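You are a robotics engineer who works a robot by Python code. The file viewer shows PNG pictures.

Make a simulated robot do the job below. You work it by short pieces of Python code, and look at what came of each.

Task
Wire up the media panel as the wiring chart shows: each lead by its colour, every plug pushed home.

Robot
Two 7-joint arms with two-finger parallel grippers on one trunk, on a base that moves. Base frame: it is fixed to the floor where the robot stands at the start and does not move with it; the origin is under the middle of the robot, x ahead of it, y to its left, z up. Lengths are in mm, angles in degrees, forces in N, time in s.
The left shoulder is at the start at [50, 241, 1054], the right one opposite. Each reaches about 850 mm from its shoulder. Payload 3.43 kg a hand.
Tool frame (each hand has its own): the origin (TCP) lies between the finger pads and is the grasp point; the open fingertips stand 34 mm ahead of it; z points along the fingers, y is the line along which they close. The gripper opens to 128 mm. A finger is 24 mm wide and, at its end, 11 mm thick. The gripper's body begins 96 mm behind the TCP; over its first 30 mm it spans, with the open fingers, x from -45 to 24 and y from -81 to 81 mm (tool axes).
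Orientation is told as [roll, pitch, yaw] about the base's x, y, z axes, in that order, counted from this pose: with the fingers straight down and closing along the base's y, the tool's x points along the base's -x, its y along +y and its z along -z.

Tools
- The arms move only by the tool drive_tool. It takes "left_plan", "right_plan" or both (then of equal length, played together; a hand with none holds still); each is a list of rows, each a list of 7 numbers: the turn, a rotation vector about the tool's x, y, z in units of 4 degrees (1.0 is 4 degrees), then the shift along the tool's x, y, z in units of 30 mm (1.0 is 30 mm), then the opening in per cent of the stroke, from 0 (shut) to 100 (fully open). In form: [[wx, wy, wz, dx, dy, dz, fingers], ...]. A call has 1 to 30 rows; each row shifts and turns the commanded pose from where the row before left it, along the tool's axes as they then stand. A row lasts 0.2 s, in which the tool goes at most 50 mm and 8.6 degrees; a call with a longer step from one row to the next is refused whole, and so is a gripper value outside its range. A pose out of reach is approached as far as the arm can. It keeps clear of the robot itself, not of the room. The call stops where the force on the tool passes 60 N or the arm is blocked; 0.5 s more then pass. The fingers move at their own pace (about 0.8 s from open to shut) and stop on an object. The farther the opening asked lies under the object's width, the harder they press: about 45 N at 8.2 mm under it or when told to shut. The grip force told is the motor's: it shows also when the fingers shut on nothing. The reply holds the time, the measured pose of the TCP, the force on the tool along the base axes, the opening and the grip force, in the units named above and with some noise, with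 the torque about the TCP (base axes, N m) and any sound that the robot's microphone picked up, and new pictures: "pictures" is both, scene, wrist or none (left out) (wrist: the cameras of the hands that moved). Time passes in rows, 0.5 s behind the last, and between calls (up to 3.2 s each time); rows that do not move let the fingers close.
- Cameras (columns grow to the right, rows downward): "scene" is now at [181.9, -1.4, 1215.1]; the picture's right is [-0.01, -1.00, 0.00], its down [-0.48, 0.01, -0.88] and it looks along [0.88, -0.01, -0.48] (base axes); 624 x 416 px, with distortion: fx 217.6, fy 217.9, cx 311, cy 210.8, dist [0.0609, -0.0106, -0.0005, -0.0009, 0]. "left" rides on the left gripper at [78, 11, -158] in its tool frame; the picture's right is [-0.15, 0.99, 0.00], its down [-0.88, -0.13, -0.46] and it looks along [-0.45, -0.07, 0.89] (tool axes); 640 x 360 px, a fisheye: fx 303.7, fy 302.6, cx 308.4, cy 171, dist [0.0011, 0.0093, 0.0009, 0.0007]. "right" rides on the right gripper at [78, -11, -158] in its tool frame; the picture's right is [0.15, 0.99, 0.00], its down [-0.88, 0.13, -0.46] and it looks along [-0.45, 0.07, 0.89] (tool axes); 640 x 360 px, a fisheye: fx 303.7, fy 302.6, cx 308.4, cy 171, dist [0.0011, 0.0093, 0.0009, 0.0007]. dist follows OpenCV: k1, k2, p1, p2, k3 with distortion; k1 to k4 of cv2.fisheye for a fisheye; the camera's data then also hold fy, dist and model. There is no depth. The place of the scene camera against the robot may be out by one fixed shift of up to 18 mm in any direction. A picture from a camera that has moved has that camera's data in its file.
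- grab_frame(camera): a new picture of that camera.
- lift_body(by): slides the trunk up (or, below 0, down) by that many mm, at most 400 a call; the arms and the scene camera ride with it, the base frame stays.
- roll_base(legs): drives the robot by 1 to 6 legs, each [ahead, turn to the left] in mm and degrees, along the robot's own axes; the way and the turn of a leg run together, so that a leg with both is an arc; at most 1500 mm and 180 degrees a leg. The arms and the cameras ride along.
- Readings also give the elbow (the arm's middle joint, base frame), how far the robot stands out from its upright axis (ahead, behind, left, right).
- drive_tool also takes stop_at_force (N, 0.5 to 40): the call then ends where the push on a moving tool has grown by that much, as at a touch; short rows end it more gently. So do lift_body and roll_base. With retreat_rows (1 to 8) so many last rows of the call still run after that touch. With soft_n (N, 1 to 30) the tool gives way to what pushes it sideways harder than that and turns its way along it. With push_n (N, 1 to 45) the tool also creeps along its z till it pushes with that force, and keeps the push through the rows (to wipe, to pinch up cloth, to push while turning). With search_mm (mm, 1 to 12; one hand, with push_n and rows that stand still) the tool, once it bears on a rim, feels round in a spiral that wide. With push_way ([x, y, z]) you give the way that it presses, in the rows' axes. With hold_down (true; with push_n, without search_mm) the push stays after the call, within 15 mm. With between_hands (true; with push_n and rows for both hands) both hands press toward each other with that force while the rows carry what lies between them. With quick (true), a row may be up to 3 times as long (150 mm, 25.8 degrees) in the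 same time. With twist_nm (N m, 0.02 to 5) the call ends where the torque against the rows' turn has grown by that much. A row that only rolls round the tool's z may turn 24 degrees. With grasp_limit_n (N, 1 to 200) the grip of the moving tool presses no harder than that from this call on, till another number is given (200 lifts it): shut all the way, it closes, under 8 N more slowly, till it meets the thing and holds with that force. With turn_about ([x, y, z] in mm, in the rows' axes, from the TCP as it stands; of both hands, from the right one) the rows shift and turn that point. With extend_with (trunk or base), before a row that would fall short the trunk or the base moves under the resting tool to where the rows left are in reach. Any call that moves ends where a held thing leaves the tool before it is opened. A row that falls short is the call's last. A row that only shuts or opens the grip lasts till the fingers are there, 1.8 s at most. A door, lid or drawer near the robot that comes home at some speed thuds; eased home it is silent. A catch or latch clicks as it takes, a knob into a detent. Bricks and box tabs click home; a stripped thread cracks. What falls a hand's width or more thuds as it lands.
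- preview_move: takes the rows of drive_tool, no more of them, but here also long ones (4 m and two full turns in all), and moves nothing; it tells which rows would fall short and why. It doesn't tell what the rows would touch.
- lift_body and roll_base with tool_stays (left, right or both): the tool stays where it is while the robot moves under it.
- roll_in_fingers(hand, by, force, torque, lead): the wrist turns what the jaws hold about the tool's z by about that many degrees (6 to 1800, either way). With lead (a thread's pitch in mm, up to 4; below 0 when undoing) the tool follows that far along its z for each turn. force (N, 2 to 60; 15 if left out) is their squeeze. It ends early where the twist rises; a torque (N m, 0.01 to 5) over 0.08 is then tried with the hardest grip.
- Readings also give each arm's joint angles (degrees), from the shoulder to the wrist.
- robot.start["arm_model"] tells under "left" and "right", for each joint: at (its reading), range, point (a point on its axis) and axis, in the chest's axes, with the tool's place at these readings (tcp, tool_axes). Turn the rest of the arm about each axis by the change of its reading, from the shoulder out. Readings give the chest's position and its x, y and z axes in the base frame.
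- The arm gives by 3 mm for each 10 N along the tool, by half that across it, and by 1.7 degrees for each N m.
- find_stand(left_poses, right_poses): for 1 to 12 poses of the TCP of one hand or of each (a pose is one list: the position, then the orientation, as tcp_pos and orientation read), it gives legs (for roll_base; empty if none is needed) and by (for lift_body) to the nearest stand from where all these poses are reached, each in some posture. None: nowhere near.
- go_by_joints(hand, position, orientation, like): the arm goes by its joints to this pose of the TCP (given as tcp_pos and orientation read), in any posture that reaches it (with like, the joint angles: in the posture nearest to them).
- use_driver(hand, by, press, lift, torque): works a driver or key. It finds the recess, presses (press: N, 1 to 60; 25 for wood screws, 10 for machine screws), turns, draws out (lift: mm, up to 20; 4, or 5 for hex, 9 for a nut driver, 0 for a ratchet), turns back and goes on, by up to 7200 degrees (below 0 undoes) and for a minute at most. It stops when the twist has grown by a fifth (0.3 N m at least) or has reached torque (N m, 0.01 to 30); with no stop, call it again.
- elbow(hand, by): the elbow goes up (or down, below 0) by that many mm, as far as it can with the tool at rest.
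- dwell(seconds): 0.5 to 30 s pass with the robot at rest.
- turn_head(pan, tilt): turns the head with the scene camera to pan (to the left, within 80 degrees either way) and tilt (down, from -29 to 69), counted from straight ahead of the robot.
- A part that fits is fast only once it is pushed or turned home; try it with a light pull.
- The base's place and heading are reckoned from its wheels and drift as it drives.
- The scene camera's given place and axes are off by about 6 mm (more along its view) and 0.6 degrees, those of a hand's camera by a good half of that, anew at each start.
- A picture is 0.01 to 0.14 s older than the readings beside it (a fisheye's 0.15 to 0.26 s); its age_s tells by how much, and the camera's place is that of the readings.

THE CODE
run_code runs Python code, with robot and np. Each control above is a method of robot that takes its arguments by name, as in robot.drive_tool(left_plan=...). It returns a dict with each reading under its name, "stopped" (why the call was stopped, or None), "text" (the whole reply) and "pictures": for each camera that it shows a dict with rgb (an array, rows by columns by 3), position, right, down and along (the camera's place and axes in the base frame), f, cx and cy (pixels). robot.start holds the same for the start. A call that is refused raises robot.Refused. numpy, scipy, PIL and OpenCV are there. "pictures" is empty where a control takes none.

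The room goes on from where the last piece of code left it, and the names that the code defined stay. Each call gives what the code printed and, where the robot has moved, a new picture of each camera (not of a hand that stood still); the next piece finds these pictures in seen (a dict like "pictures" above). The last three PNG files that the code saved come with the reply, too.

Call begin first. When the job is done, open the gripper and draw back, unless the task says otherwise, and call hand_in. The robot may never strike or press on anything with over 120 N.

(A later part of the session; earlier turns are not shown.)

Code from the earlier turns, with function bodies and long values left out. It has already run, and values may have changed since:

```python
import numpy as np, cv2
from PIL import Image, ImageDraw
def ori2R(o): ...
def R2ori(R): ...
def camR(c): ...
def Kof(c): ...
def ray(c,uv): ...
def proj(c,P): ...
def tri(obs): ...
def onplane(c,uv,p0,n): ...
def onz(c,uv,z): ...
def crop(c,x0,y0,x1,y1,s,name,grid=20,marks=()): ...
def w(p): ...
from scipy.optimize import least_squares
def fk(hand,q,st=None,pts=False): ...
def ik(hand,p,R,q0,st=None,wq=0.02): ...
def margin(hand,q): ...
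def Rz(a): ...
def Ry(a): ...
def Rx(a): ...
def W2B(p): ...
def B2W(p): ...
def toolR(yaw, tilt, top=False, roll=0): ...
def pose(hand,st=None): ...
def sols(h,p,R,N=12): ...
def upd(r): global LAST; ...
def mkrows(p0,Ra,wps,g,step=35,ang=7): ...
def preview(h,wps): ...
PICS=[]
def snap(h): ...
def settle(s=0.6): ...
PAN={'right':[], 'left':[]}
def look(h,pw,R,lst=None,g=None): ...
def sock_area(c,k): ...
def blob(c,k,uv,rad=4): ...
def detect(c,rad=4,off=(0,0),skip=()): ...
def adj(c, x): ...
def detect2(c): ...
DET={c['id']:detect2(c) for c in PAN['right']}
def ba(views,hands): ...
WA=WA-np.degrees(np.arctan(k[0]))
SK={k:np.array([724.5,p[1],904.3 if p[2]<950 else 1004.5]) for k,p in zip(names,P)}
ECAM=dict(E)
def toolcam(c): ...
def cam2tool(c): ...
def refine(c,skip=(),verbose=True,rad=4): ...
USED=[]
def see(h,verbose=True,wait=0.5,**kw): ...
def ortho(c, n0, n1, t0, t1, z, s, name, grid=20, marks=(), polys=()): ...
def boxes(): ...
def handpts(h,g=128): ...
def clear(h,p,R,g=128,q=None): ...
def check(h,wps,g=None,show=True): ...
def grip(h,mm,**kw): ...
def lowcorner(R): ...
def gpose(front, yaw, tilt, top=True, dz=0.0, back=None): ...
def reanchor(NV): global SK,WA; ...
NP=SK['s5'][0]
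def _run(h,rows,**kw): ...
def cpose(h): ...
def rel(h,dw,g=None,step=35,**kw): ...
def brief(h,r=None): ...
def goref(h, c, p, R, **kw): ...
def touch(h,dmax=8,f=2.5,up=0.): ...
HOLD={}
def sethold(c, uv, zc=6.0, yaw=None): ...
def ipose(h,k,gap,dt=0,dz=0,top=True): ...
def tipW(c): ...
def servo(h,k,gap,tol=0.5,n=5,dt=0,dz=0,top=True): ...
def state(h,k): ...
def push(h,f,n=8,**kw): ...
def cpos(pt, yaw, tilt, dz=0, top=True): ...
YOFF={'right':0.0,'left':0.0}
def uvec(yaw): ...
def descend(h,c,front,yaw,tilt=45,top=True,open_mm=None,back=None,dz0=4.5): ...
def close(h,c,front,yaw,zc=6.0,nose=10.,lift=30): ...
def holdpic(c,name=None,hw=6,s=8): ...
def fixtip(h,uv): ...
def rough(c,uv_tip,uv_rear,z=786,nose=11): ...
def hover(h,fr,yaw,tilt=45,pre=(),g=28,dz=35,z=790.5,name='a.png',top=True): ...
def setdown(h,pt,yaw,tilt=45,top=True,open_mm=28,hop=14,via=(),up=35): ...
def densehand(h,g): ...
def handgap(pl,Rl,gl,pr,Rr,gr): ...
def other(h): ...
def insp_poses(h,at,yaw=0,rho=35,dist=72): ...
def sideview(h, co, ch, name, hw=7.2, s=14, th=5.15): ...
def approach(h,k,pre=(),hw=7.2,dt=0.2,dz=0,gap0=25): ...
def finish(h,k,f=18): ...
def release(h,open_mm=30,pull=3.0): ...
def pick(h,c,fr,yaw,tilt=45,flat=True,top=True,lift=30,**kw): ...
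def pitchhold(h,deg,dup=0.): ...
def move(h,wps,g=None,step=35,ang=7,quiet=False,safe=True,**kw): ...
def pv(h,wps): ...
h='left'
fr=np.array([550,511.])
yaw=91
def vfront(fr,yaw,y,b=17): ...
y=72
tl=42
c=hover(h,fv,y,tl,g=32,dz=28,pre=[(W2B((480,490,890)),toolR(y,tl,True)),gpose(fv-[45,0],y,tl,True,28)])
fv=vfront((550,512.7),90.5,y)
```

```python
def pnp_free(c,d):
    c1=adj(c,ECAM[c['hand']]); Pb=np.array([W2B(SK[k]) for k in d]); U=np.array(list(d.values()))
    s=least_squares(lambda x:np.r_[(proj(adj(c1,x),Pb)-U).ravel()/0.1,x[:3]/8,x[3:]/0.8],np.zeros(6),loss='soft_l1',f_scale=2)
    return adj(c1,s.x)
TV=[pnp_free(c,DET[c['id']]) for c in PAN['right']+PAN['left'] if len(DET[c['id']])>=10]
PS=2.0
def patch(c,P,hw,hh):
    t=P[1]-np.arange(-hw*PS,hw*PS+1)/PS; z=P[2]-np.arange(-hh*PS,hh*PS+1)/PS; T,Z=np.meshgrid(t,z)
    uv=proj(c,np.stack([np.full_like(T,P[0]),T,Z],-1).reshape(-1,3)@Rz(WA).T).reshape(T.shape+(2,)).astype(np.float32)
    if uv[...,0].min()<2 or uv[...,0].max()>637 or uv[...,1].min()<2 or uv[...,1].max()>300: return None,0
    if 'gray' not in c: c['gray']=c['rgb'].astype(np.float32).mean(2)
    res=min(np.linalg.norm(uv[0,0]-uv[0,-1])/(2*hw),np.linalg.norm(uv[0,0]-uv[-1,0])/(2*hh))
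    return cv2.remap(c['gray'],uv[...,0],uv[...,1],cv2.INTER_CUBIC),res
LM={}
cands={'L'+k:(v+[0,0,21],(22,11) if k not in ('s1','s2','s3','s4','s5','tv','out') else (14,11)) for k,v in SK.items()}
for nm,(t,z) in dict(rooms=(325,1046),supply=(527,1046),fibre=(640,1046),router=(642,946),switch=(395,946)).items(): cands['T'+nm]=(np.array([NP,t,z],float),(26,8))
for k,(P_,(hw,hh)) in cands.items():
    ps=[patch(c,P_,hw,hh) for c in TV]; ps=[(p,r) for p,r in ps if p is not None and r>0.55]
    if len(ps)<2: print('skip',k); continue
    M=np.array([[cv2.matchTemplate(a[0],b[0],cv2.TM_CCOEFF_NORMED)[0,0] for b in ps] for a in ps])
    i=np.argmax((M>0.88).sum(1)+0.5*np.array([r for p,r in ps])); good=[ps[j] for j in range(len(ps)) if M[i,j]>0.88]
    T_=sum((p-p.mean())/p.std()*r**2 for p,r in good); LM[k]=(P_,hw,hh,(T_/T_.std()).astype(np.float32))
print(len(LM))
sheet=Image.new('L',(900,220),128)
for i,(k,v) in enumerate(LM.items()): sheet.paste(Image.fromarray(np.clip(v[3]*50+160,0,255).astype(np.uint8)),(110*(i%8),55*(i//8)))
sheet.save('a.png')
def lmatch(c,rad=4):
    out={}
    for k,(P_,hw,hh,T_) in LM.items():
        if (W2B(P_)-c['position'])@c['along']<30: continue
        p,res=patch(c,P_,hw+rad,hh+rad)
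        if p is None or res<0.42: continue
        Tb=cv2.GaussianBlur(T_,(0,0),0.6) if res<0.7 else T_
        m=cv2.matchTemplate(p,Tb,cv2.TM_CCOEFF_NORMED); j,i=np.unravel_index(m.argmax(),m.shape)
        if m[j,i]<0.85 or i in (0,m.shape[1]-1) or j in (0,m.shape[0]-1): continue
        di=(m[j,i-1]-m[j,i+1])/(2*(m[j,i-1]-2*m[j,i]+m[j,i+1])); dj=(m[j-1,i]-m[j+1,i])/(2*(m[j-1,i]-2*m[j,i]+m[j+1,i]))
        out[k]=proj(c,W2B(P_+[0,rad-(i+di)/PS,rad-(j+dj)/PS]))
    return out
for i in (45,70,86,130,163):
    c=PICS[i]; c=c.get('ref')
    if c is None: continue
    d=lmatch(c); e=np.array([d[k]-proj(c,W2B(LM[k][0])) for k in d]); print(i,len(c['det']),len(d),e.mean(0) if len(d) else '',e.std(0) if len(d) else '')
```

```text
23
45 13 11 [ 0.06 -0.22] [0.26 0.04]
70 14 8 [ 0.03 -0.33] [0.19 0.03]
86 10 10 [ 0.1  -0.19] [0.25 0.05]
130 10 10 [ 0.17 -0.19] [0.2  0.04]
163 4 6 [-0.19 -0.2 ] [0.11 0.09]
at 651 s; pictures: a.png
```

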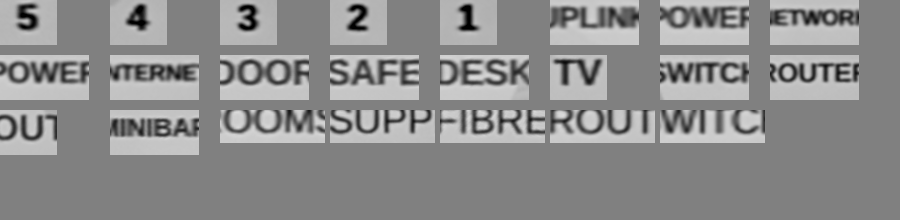

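```python
LM={k:(v[0]+[-0.3,0,0],)+v[1:] for k,v in LM.items()}
def refine(c,skip=(),verbose=True,rad=4):
    c1=adj(c,ECAM[c['hand']])
    d=detect(c1,rad=rad,skip=set(skip)|set(USED)); d.update(lmatch(c1,rad)); c1.pop('gray',None)
    PT=lambda k: SK[k] if k in SK else LM[k][0]
    x=np.zeros(6); e=np.zeros((1,2))
    for it in range(2):
        ks=list(d)
        if not ks: break
        Pb=np.array([W2B(PT(k)) for k in ks]); U=np.array([d[k] for k in ks])
        s=least_squares(lambda x:np.r_[(proj(adj(c1,x),Pb)-U).ravel()/0.17,x[:3]/0.9,x[3:]/0.12],x,loss='soft_l1',f_scale=2)
        x=s.x; e=proj(adj(c1,x),Pb)-U
        d={k:d[k] for k,ee in zip(ks,e) if np.abs(ee).max()<0.7}
    c2=adj(c1,x); c2['det']=d; c2['tcp2'],c2['R2']=cam2tool(c2)
    if verbose: print('pic',c['id'],'marks',len(d),'res %.2f'%abs(e).max(),'x',x,'tcpW',B2W(c2['tcp2']))
    return c2
h='left'
d=approach(h,'network',pre=[cpos((490,510),65,42,45),cpos((510,520),20,42,90),cpos((570,505),0,42,140)],dt=-0.2)
```

```text
check [(35.6, ('shelf', 'finger')), (38.3, ('panel', 'finger')), (78.8, ('wall', 'finger')), (102.5, ('panel', 'cam'))] ikerr 0.0 margin 1 q [ 124.   31. -135.  116. -124.   51.  100.]
servo 12 err [23.05  0.69 -0.07] yaw -0.1 pitch 0.4 roll 0.1
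servo 12 err [-0.3   0.3  -0.79] yaw -0.1 pitch -0.2 roll -0.4
servo 13 err [-0.28  0.15  0.31] yaw -0.0 pitch -0.3 roll -0.4
left W[679.8 493.  932.9] F[0.5 0.1 0.7] w13.9 g44.7 q[ 115   35 -124  110 -123   57   90] elb[ 392.  736. 1229.] | stopped in row 5 (left hand): the force on the tool changed by as much as was asked; the commanded pose now lies on the row's line, as far along as the tool got
nose - socket [-0.74 -0.27 -0.34] 9 F [0.61 0.4  0.2 ]
at 662 s; pictures: scene, left, a.png
```

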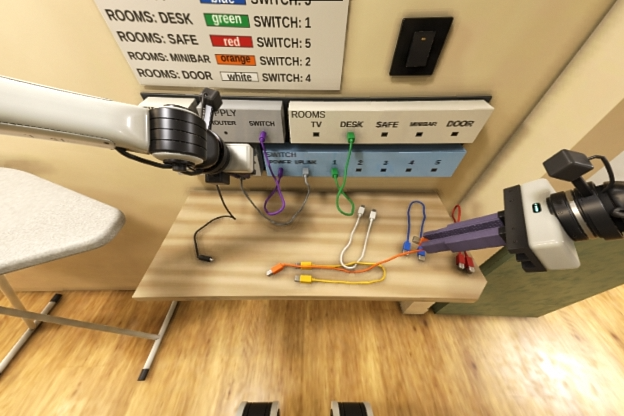

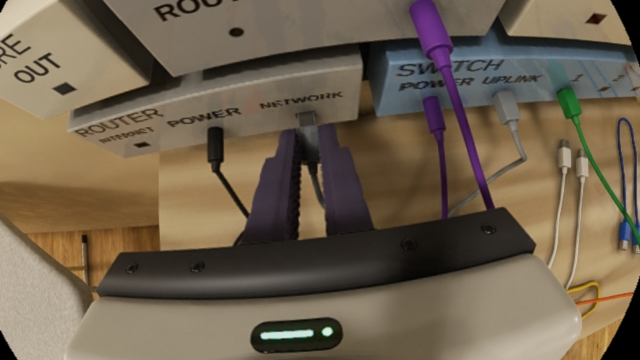

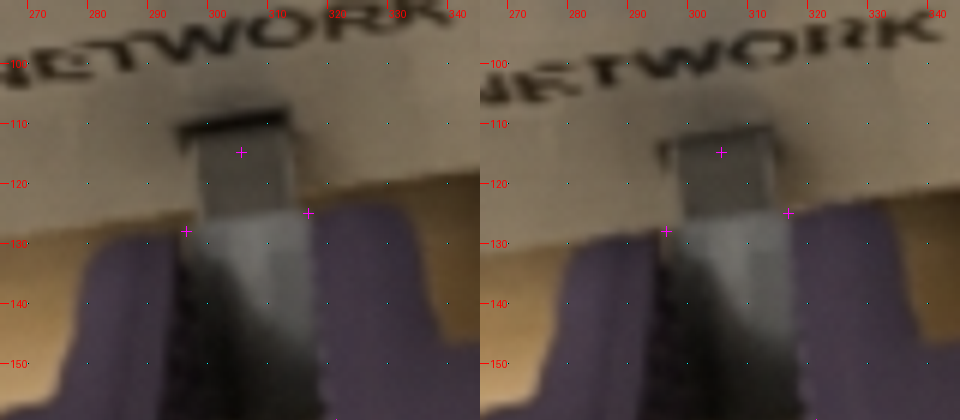

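```python
def retry(h,k,dt=0,dz=0,hw=7.2):
    rel(h,(-3,0,0)); c=servo(h,k,3,dt=dt,dz=dz); I1=holdpic(c,s=6,hw=hw)
    r=rel(h,(15,0,0),step=0.75,stop_at_force=6); brief(h)
    c=state(h,k); I2=holdpic(c,s=6,hw=hw)
    Image.fromarray(np.hstack([I1,I2])[:420]).save('a.png')
    return tipW(c)[0]-SK[k]
d=retry(h,'network',dt=0.2,dz=0.6)
```

```text
servo 13 err [0.76 0.48 0.86] yaw -0.0 pitch -0.2 roll -0.3
servo 13 err [ 0.67 -0.54  0.84] yaw -0.0 pitch -0.2 roll 0.1
servo 10 err [-0.45  0.52 -1.09] yaw -0.0 pitch -0.2 roll 0.2
servo 13 err [-0.35 -0.56  0.07] yaw -0.0 pitch -0.3 roll 0.2
servo 11 err [-0.31  0.2   0.82] yaw -0.0 pitch -0.3 roll 0.1
left W[686.  493.7 932.1] F[-0.9 -0.1 -0.1] w13.9 g44.6 q[ 114   35 -124  109 -122   56   88] elb[ 393.  740. 1226.] | stopped in row 16 (left hand): the force on the tool changed by as much as was asked; the commanded pose now lies on the row's line, as far along as the tool got
nose - socket [ 5.55  0.24 -0.29] 2 F [-0.07 -0.13  0.4 ]
at 672 s; pictures: scene, left, a.png
```

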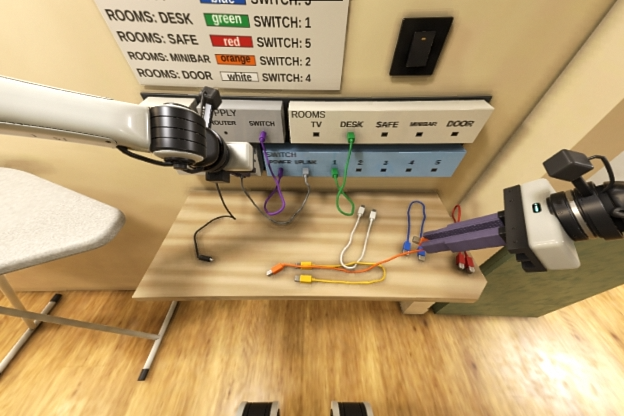

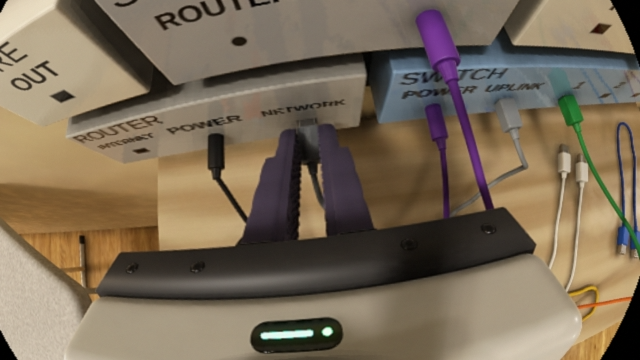

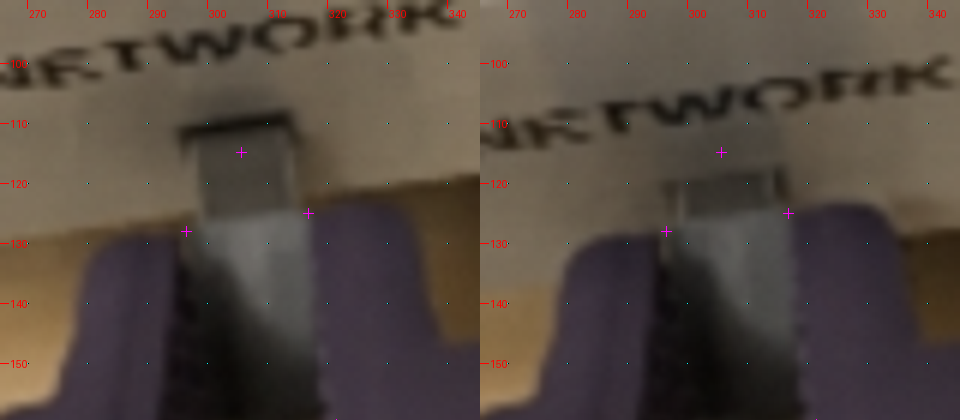

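```python
def finish(h,k,f=18):
    r=push(h,f,n=10); c=state(h,k); d=tipW(c)[0]-SK[k]
    if 'snap' not in r['text'] or d[0]<HOLD[h]['nose']-3: raise RuntimeError('no snap or not deep enough')
    release(h); USED.append(k)
    rel(h,(-15,0,25),step=8); c=see(h,verbose=False)
    uv=proj(c,W2B(SK[k])); crop(c,uv[0]-45,uv[1]-30,uv[0]+45,uv[1]+50,4,'b.png',grid=0,marks=proj(c,[W2B(SK[k]+[-a,b*7.2,5.3]) for a in (0,25.5) for b in (-1,1)]))
    rel(h,(-35,0,40))
finish(h,'network')
c=hover(h,(524,563),-92,g=30,z=786,pre=[(W2B((560,560,1000)),toolR(-20,42,True)),(W2B((520,600,920)),toolR(-80,45,True))])
```

```text
left W[690.9 494.5 932. ] F[-18.9   1.5   2.4] w13.9 g44.4 q[ 114   34 -123  106 -121   55   86] elb[ 395.  731. 1225.] | heard: snap
nose - socket [10.77 -0.01 -0.39] 9 F [-18.     1.57   2.5 ]
pull [ 2.77 -0.49 -1.5 ] moved [-0.08  0.92 -0.1 ] []
re-push [-9.5   1.21  0.6 ]
left W[691.7 493.6 931.7] F[0.3 0.2 0.2] w29.5 g0.0 q[ 113   35 -123  108 -122   56   87] elb[ 399.  736. 1222.]
check [(35.0, ('shelf', 'finger')), (69.5, ('board', 'body')), (75.7, ('panel', 'finger')), (75.9, ('board', 'wrist'))] ikerr 0.0 margin 9 q [ 101.   69. -125.   95.  -37.   57.  -94.]
pic 191 marks 1 res 0.04 x [-0.96 -0.99 -1.16  0.02 -0.1   0.07] tcpW [527.34 599.29 846.53]
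at 686 s; pictures: scene, left, b.png, a.png
```

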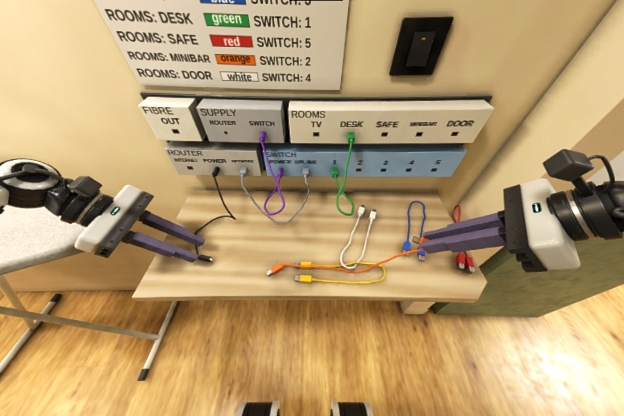

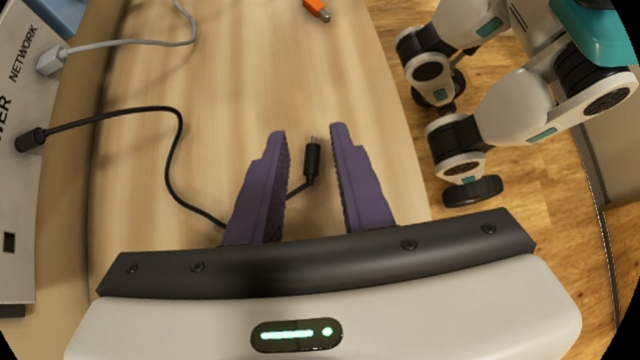

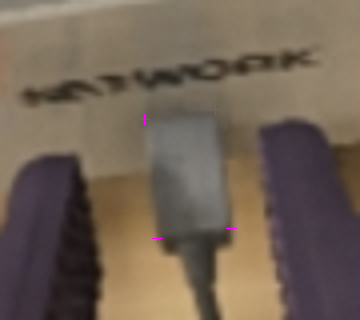

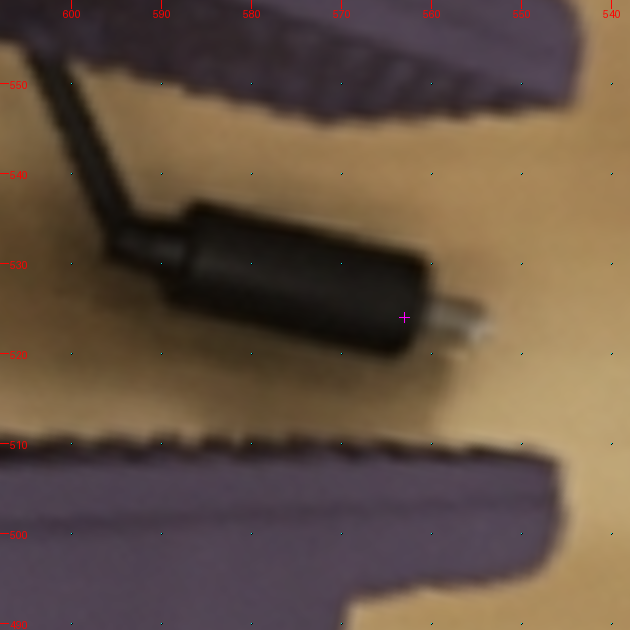

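```python
y=-96; fv=vfront((525.3,562.3),-103,y)
c2=pick(h,c,fv,y,45,flat=False,lift=30)
move(h,[cpos((540,590),-80,45,130),cpos((570,570),-30,45,230),cpos((610,530),0,45,245)],step=15,ang=5,quiet=True)
c=see(h); holdpic(c,'b.png',s=6)
```

```text
touch True corner [529.69 580.47 779.8 ] F [0.04 0.54 0.8 ]
corner [530.45 582.16 778.07] front ahead 20.4 left -1.0 0
left W[532.7 596.4 812.2] F[ 0.7  1.1 -0.4] w11.4 g44.5 q[  92   64 -121   88  -35   59 -101] elb[ 304.  843. 1127.]
width 11.4 F [ 1.16 -0.37 -0.3 ]
pic 195 marks 16 res 0.28 x [ 0.64 -0.93 -3.29  0.09 -0.18  0.  ] tcpW [ 591.27  529.77 1057.41]
at 700 s; pictures: scene, left, a.png, b.png
```

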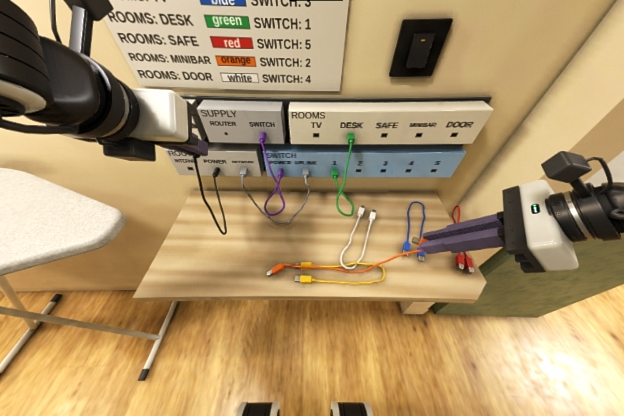

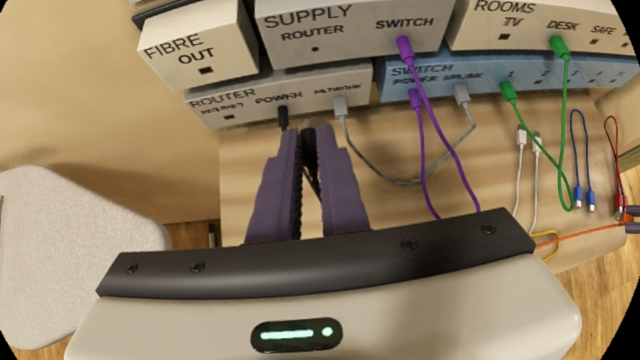

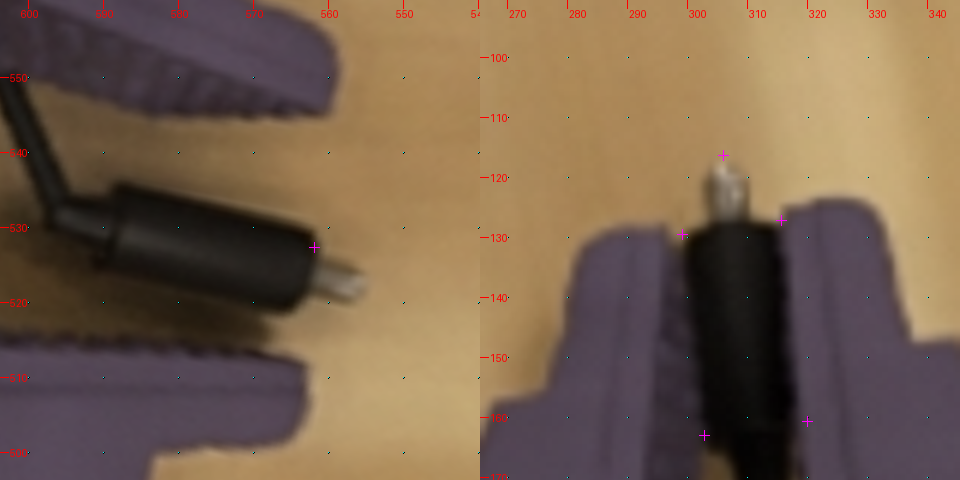

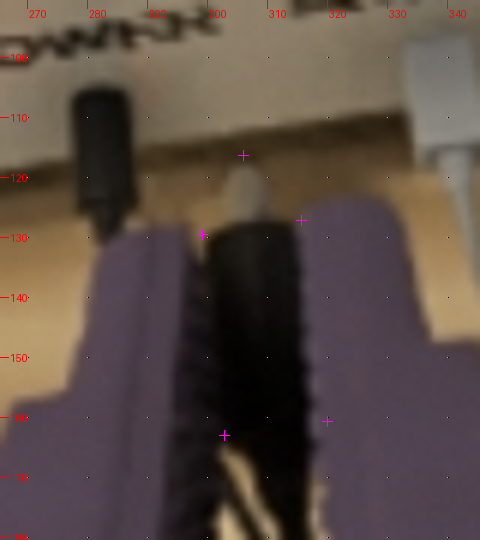

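```python
fixtip(h,(306.0,117.8))
d=approach(h,'srouter',hw=6,dt=0)
```

```text
tip shift [-0.82 -0.18 -0.82]
check [(37.1, ('panel', 'finger')), (77.6, ('wall', 'finger')), (130.9, ('panel', 'body')), (143.7, ('wall', 'cam'))] ikerr 0.0 margin 20 q [ 121.   45. -113.  118. -116.   66.   80.]
servo 18 err [23.02 -0.78  1.68] yaw -0.2 pitch 0.3 roll 0.1
servo 15 err [ 0.72  1.23 -1.67] yaw -0.2 pitch -0.2 roll 0.1
servo 14 err [-0.29 -0.8   0.21] yaw -0.2 pitch -0.2 roll 0.1
servo 14 err [0.69 0.34 0.15] yaw -0.2 pitch -0.2 roll 0.0
left W[ 685.   514.5 1031.9] F[-2.   0.8 -2.9] w11.3 g44.7 q[ 120   42 -114  110 -114   63   76] elb[ 364.  768. 1244.] | stopped in row 16 (left hand): the force on the tool changed by as much as was asked; the commanded pose now lies on the row's line, as far along as the tool got
nose - socket [ 4.98  0.1  -0.54] 12 F [-0.92 -1.76 -3.7 ]
at 710 s; pictures: scene, left, a.png
```

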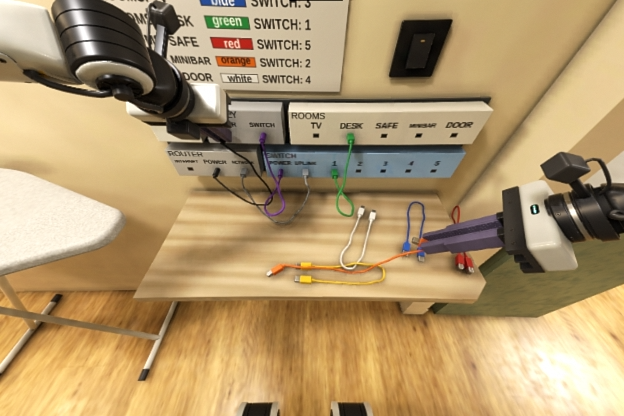

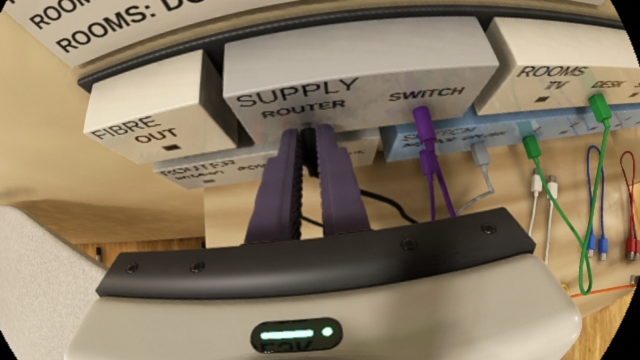

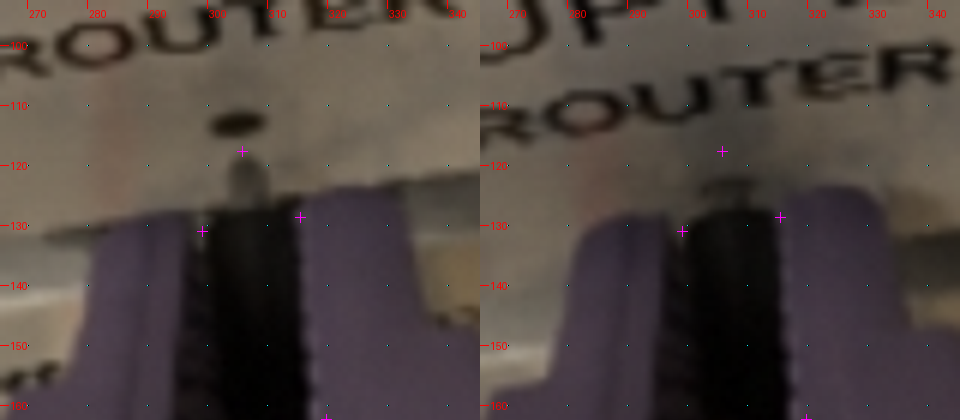

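```python
finish(h,'srouter',f=16)
move(h,[(W2B((560,600,1080)),toolR(-20,40,True)),(W2B((490,520,950)),toolR(-50,35,True))],g=100,quiet=True)
c=see(h); ortho(c,430,720,100,480,786,2.8,'a.png')
```

```text
left W[ 690.9  514.7 1031.8] F[-15.   -0.8  -1.6] w11.3 g44.7 q[ 119   42 -113  108 -112   63   74] elb[ 366.  767. 1244.] | heard: snap
nose - socket [10.68  0.11 -0.59] 10 F [-15.45  -1.19  -2.7 ]
pull [ 4.91 -2.96 -4.9 ] moved [-1.59 -0.29 -0.2 ] []
re-push [-8.4  -0.96 -2.8 ]
left W[ 691.4  515.2 1031.1] F[-0.4  0.4 -0.3] w30.4 g0.1 q[ 119   42 -113  109 -113   63   74] elb[ 367.  765. 1242.]
pic 203 marks 4 res 0.14 x [ 0.3  -0.39 -0.41  0.04 -0.03  0.03] tcpW [491.74 520.46 949.15]
at 723 s; pictures: scene, left, b.png, a.png
```

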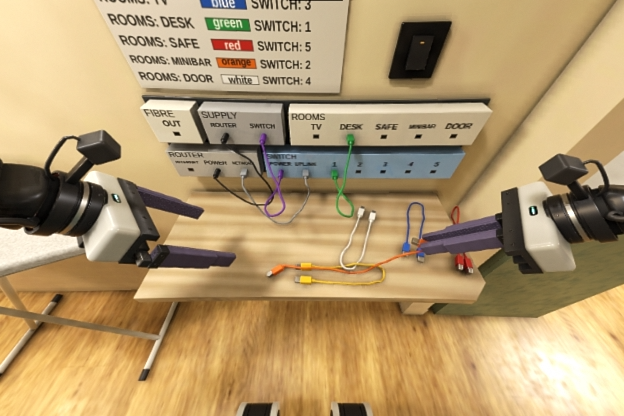

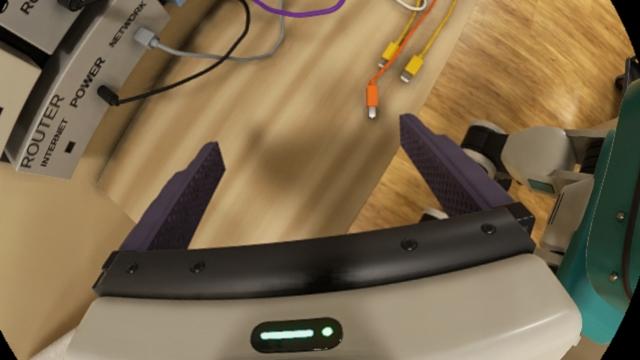

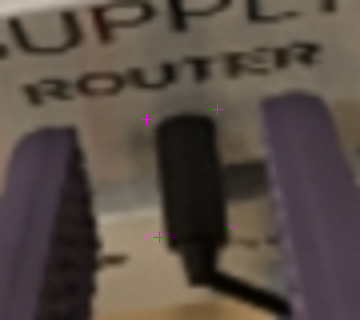

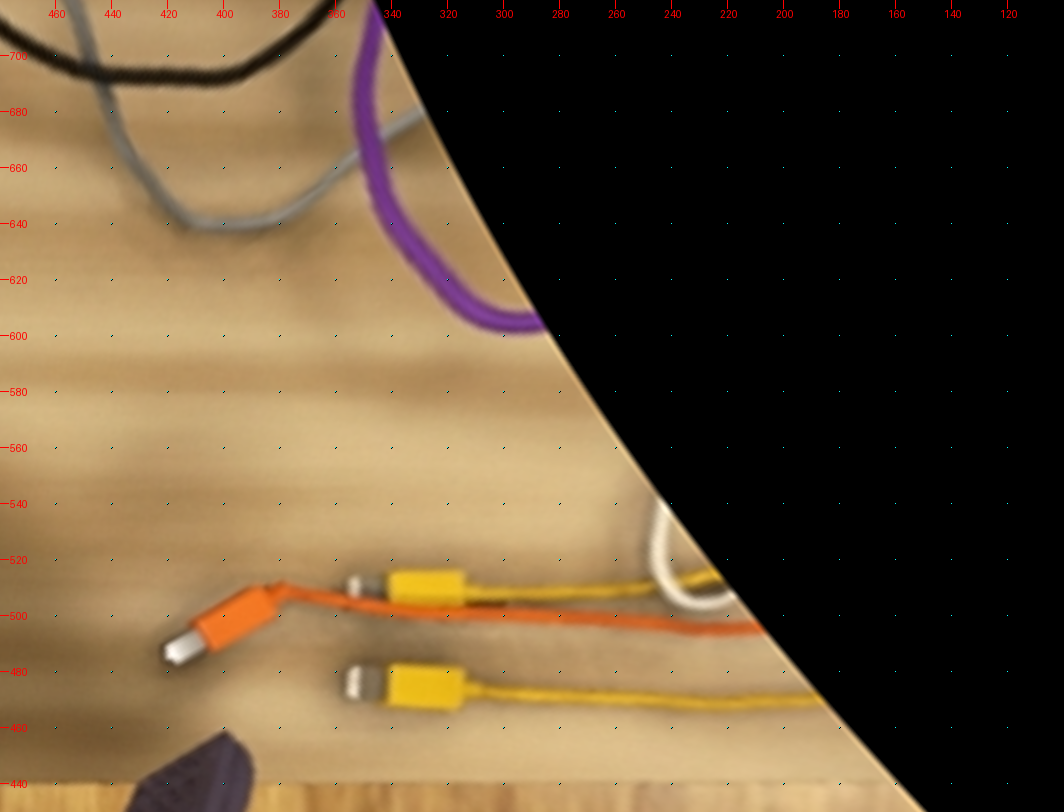

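```python
h='right'
c=see(h,verbose=False); holdpic(c,'b.png',s=5,hw=7.2)
d=approach(h,'s2',pre=[(W2B((520,130,960)),toolR(35,38,True)),(W2B((580,185,960)),toolR(0,38,True))])
```

```text
check [(36.8, ('panel', 'finger')), (77.3, ('wall', 'finger')), (89.5, ('panel', 'cam')), (106.9, ('panel', 'body'))] ikerr 0.0 margin 6 q [  94.   38.  -97.  111. -126.   75.   80.]
servo 13 err [22.09  1.68  0.95] yaw 0.2 pitch 0.0 roll -0.0
servo 12 err [ 0.38 -0.24  0.28] yaw 0.2 pitch -0.0 roll -0.0
right W[688.5 195.2 933.3] F[ 0.4  0.  -1.1] w13.6 g44.7 q[  95   36  -97  104 -123   73   74] elb[ 413.  -72. 1144.] | stopped in row 19 (right hand): the force on the tool changed by as much as was asked; the commanded pose now lies on the row's line, as far along as the tool got
nose - socket [ 5.51 -0.09  0.23] 11 F [ 0.2   0.38 -0.9 ]
at 735 s; pictures: scene, right, b.png, a.png
```

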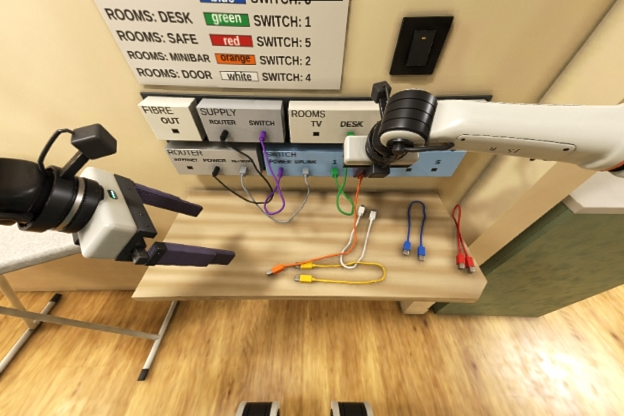

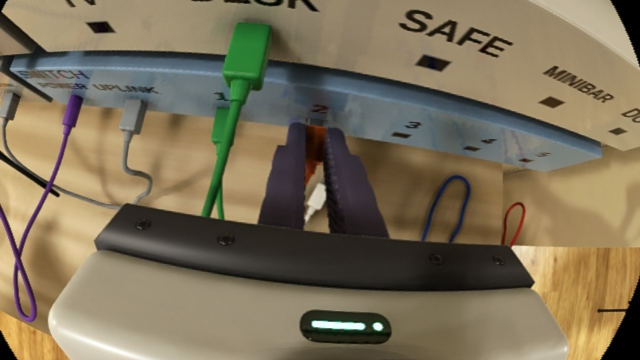

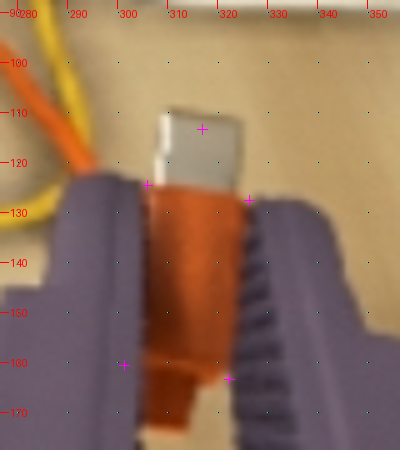

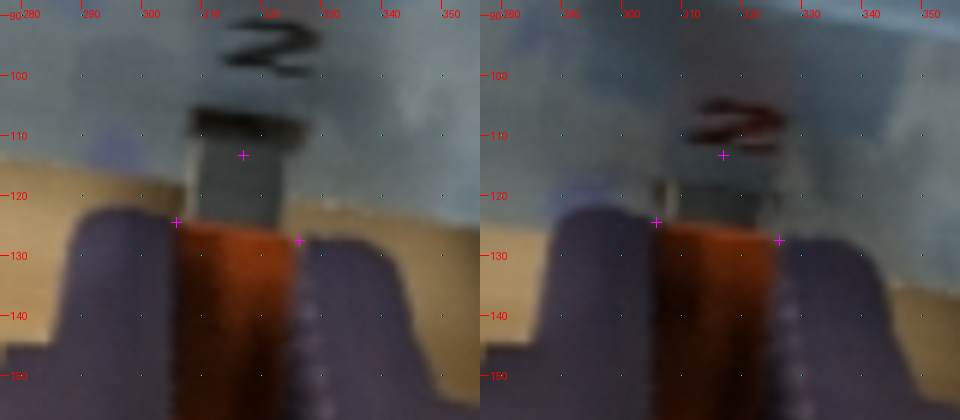

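```python
finish(h,'s2')
move(h,[(W2B((560,170,1000)),toolR(10,35,True)),(W2B((500,220,900)),toolR(15,20,True))],g=100,quiet=True)
c=see(h); ortho(c,430,680,100,440,786,3.2,'a.png')
```

```text
right W[695.  195.6 933.9] F[-17.1  -3.5   1.6] w13.6 g44.8 q[  95   35  -96  101 -122   73   73] elb[ 414.  -70. 1144.] | heard: snap
nose - socket [11.02  0.32  0.04] 12 F [-16.01  -2.41   2.6 ]
pull [ 4.25  0.81 -1.6 ] moved [-3.01 -2.42 -1.1 ] []
re-push [-9.18 -2.15  1.1 ]
right W[692.6 195.4 933.7] F[0.4 0.5 0.4] w29.7 g0.0 q[  94   35  -96  102 -123   73   74] elb[ 413.  -73. 1141.]
right W[502.4 216.5 899.4] F[ 0.2 -0.3 -1.2] w127.7 g0.1 q[  95   42  -96  130 -109   80   76] elb[ 393. -101. 1144.] | heard: pop, thud
   err 4.3 mm 0.3 deg
pic 210 marks 1 res 0.01 x [-0.05  0.16  0.2  -0.02 -0.02  0.01] tcpW [503.21 216.11 899.73]
at 747 s; pictures: scene, right, b.png, a.png
```

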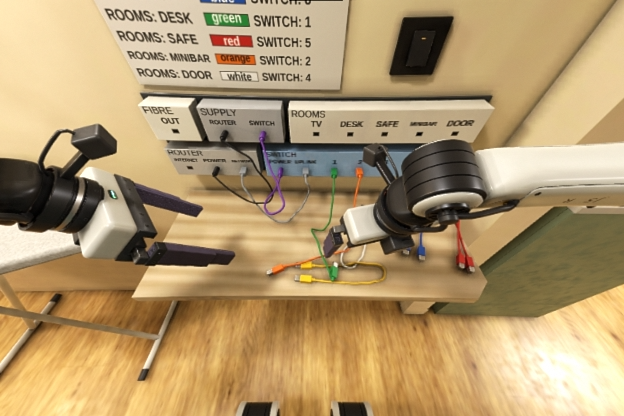

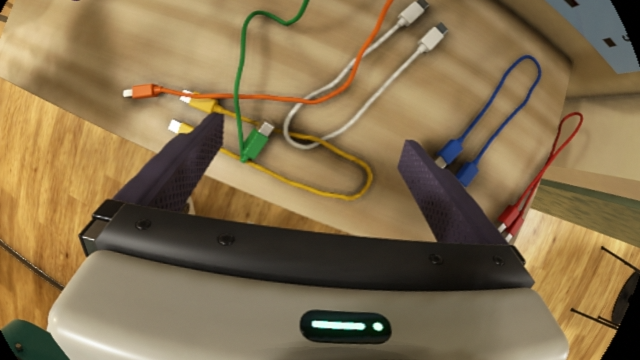

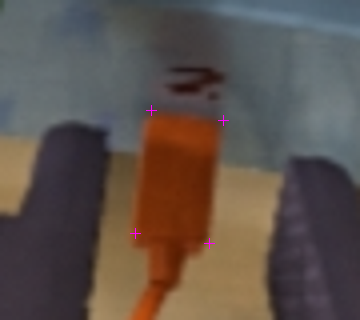

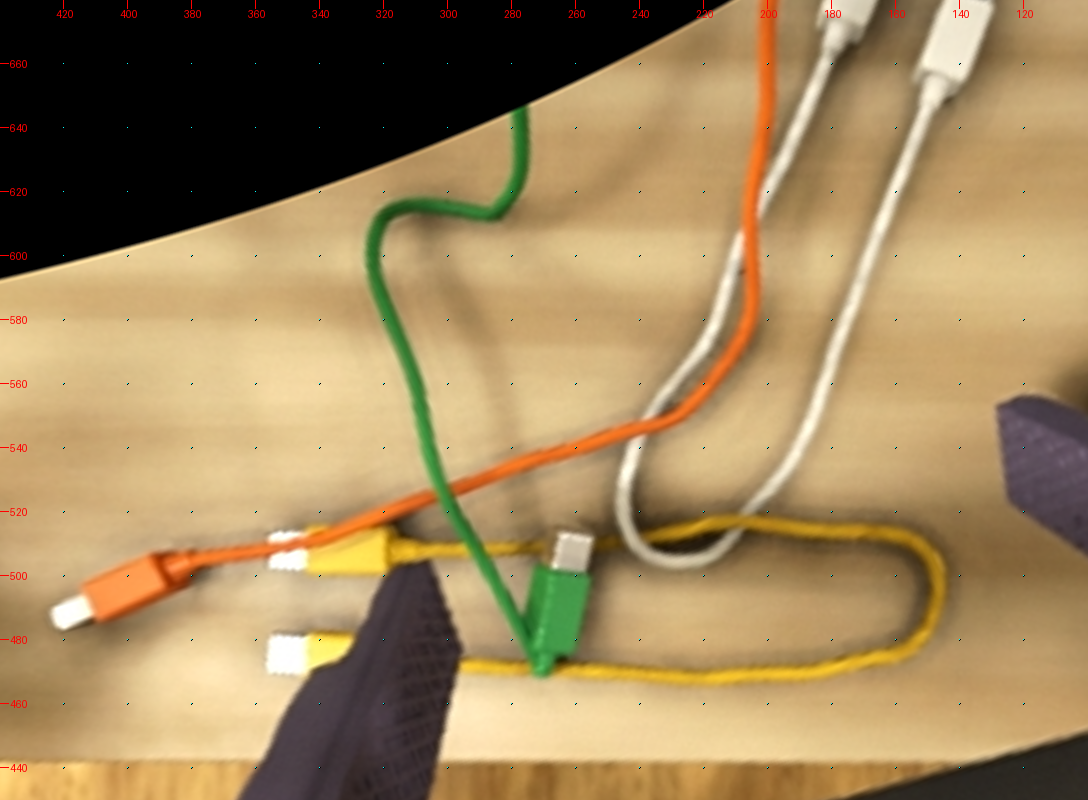

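```python
USED.remove('desk')
grip(h,21)
c=hover(h,(500,263),-12,45,g=21,dz=35,z=794,pre=[(W2B((490,260,880)),toolR(-5,35,True))])
cS=snap('scene'); crop(cS,290,120,400,300,5,'b.png')
```

```text
check [(35.0, ('shelf', 'finger')), (116.3, ('shelf', 'body')), (171.2, ('stub', 'arm')), (173.5, ('shelf', 'wrist'))] ikerr 0.0 margin 2 q [  81.   11. -110.  132. -143.  113.  132.]
pic 211 marks 0 res 0.00 x [0. 0. 0. 0. 0. 0.] tcpW [468.99 269.23 848.91]
at 751 s; pictures: scene, right, a.png, b.png
```

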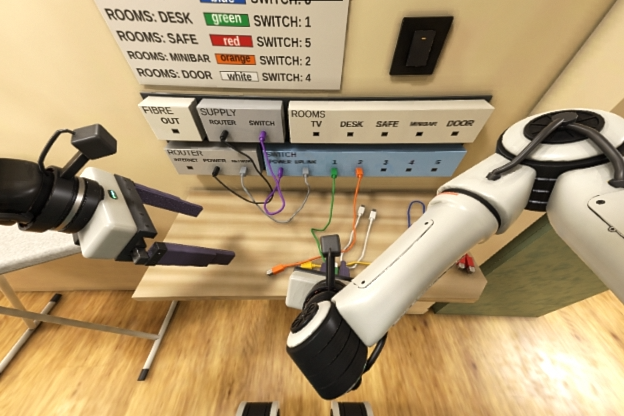

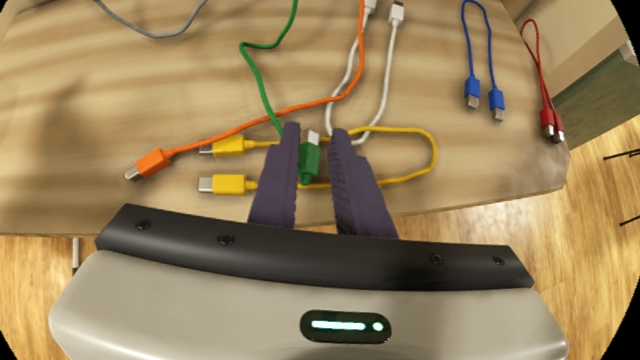

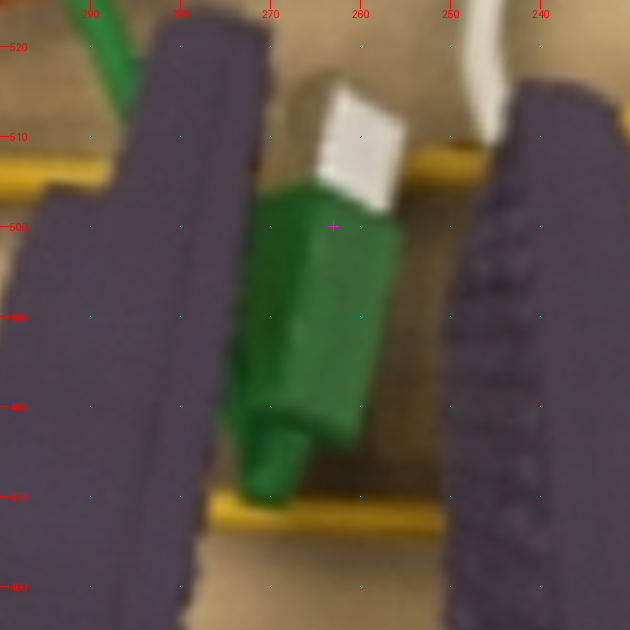

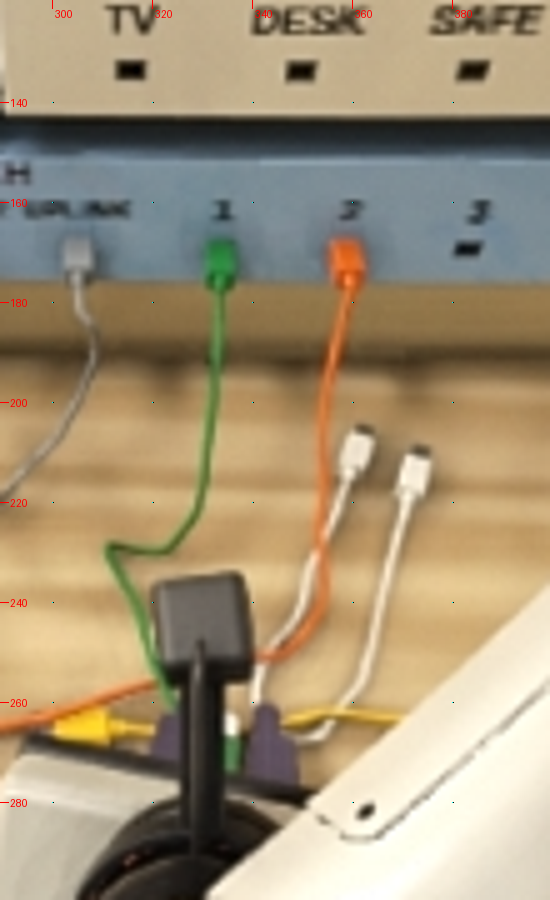

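```python
cG=c
move('right',[(W2B((490,230,900)),toolR(20,35,True)),(W2B((500,110,950)),toolR(55,35,True))],quiet=True)
grip('right',70)
cR=see('right'); cL=see('left'); cS=snap('scene')
I=[ortho(cc,470,660,240,400,800,3.2,None) for cc in (cR,cL,PICS[210]['ref'])]
Image.fromarray(np.hstack(I)).save('a.png')
way=[(W2B((500,420,900)),toolR(-30,40,True)),cpos((530,310),0,40,70),cpos((550,308),0,40,5)]
print(pv('left',way))
```

```text
pic 213 marks 8 res 0.28 x [ 0.31  0.16  0.27 -0.05 -0.    0.18] tcpW [500.71 108.52 948.55]
pic 214 marks 4 res 0.12 x [ 0.25 -0.34 -0.47  0.05 -0.03  0.02] tcpW [491.75 520.53 949.2 ]
every row is in reach
at 756 s; pictures: scene, right, a.png
```

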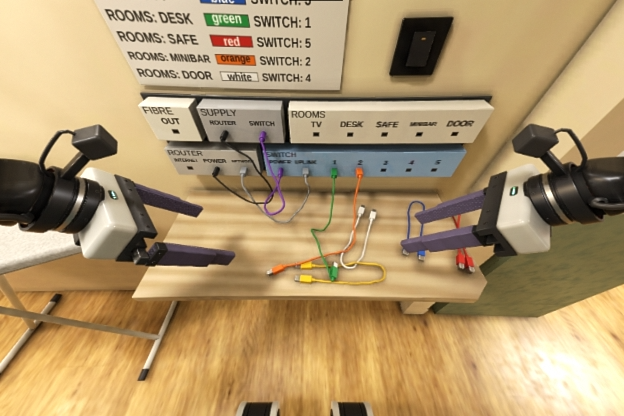

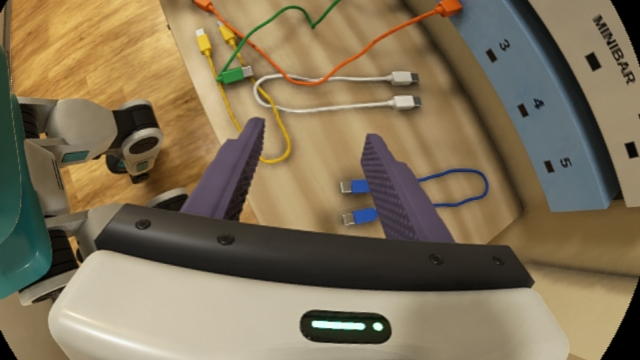

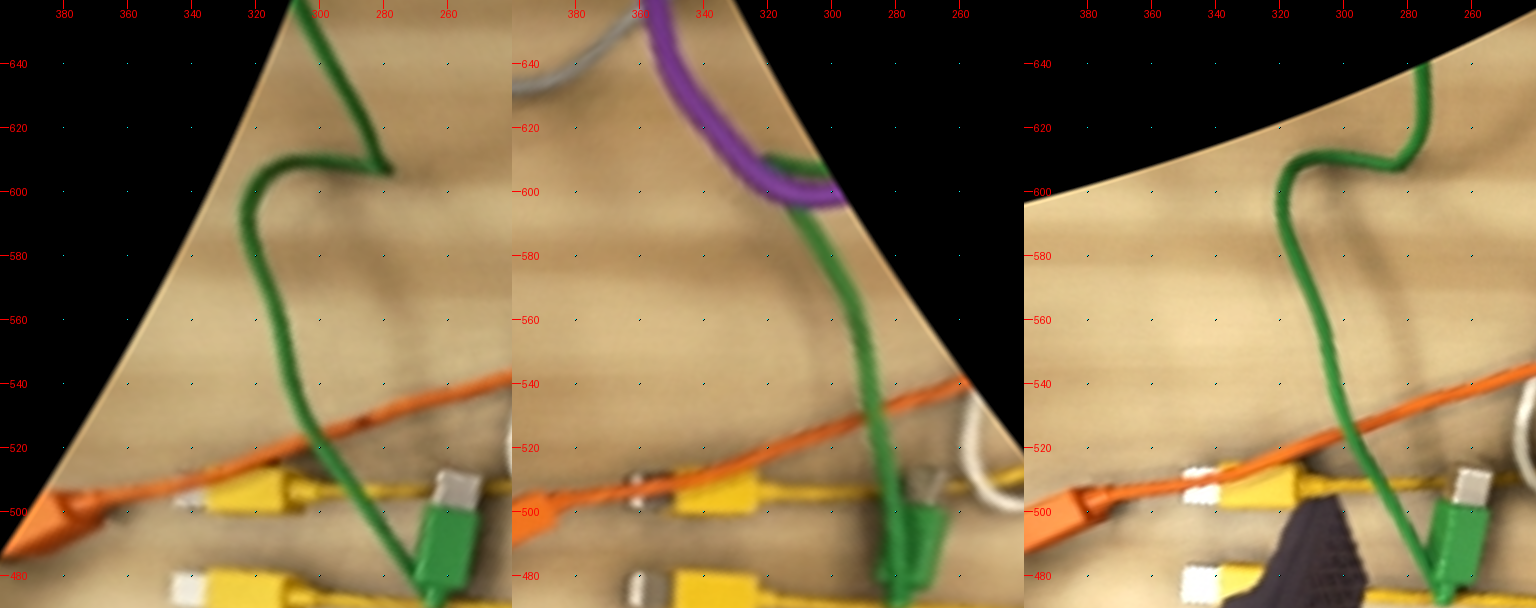

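```python
h='left'
rel(h,(-20,0,0)); grip(h,24)
way=[(W2B((470,420,900)),toolR(-30,40,True)),cpos((490,310),5,40,70),cpos((540,300),5,40,50)]
check(h,way); move(h,way,step=20,quiet=True)
c=see(h); ortho(c,500,590,255,345,812,7,'a.png',grid=10,marks=[(545,300)])
```

```text
check [(50.0, ('shelf', 'finger')), (128.4, ('shelf', 'body')), (167.4, ('panel', 'finger')), (179.0, ('shelf', 'wrist'))] ikerr 13.2 margin 0 q [  83.    4. -100.  112. -137.  100.  113.]
Traceback (most recent call last):
  File "code111", line 5, in <module>
    check(h,way); move(h,way,step=20,quiet=True)
                  ~~~~^^^^^^^^^^^^^^^^^^^^^^^^^^
  File "code79", line 8, in move
    if e>5: raise RuntimeError('reach %.1f'%e)
            ^^^^^^^^^^^^^^^^^^^^^^^^^^^^^^^^^^
RuntimeError: reach 13.2
at 758 s; pictures: scene, left
```

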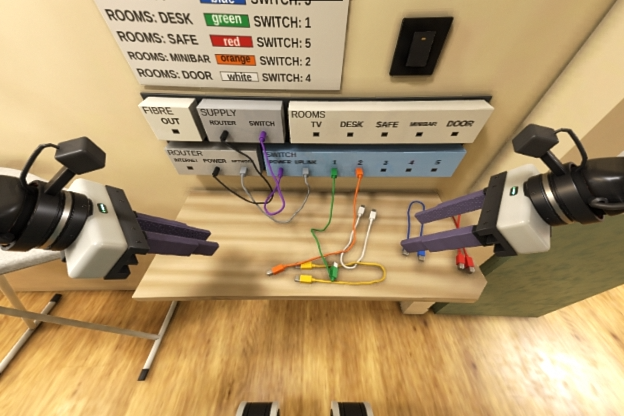

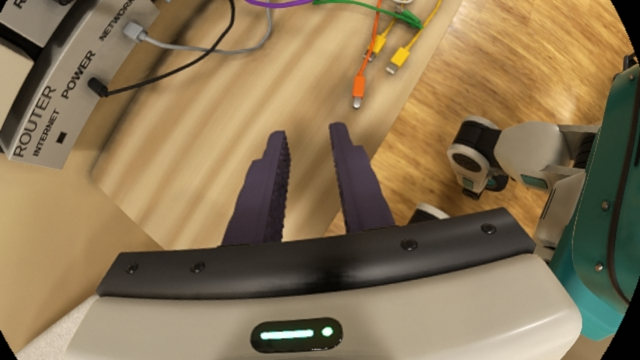

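```python
way=[(W2B((480,480,900)),toolR(-60,35,True)),(W2B((480,370,890)),toolR(-45,38,True)),cpos((505,310),0,40,70),cpos((540,300),5,40,50)]
check(h,way); move(h,way,step=20,quiet=True)
c=see(h); ortho(c,500,590,255,345,812,7,'a.png',grid=10,marks=[(545,300)])
```

```text
check [(50.0, ('shelf', 'finger')), (128.4, ('shelf', 'body')), (167.4, ('panel', 'finger')), (179.0, ('shelf', 'wrist'))] ikerr 0.0 margin 5 q [  82.    4.  -99.  112. -138.  100.  113.]
pic 216 marks 1 res 0.04 x [-0.45 -0.05 -0.83  0.05 -0.12 -0.02] tcpW [530.96 299.38 861.89]
at 762 s; pictures: scene, left, a.png
```

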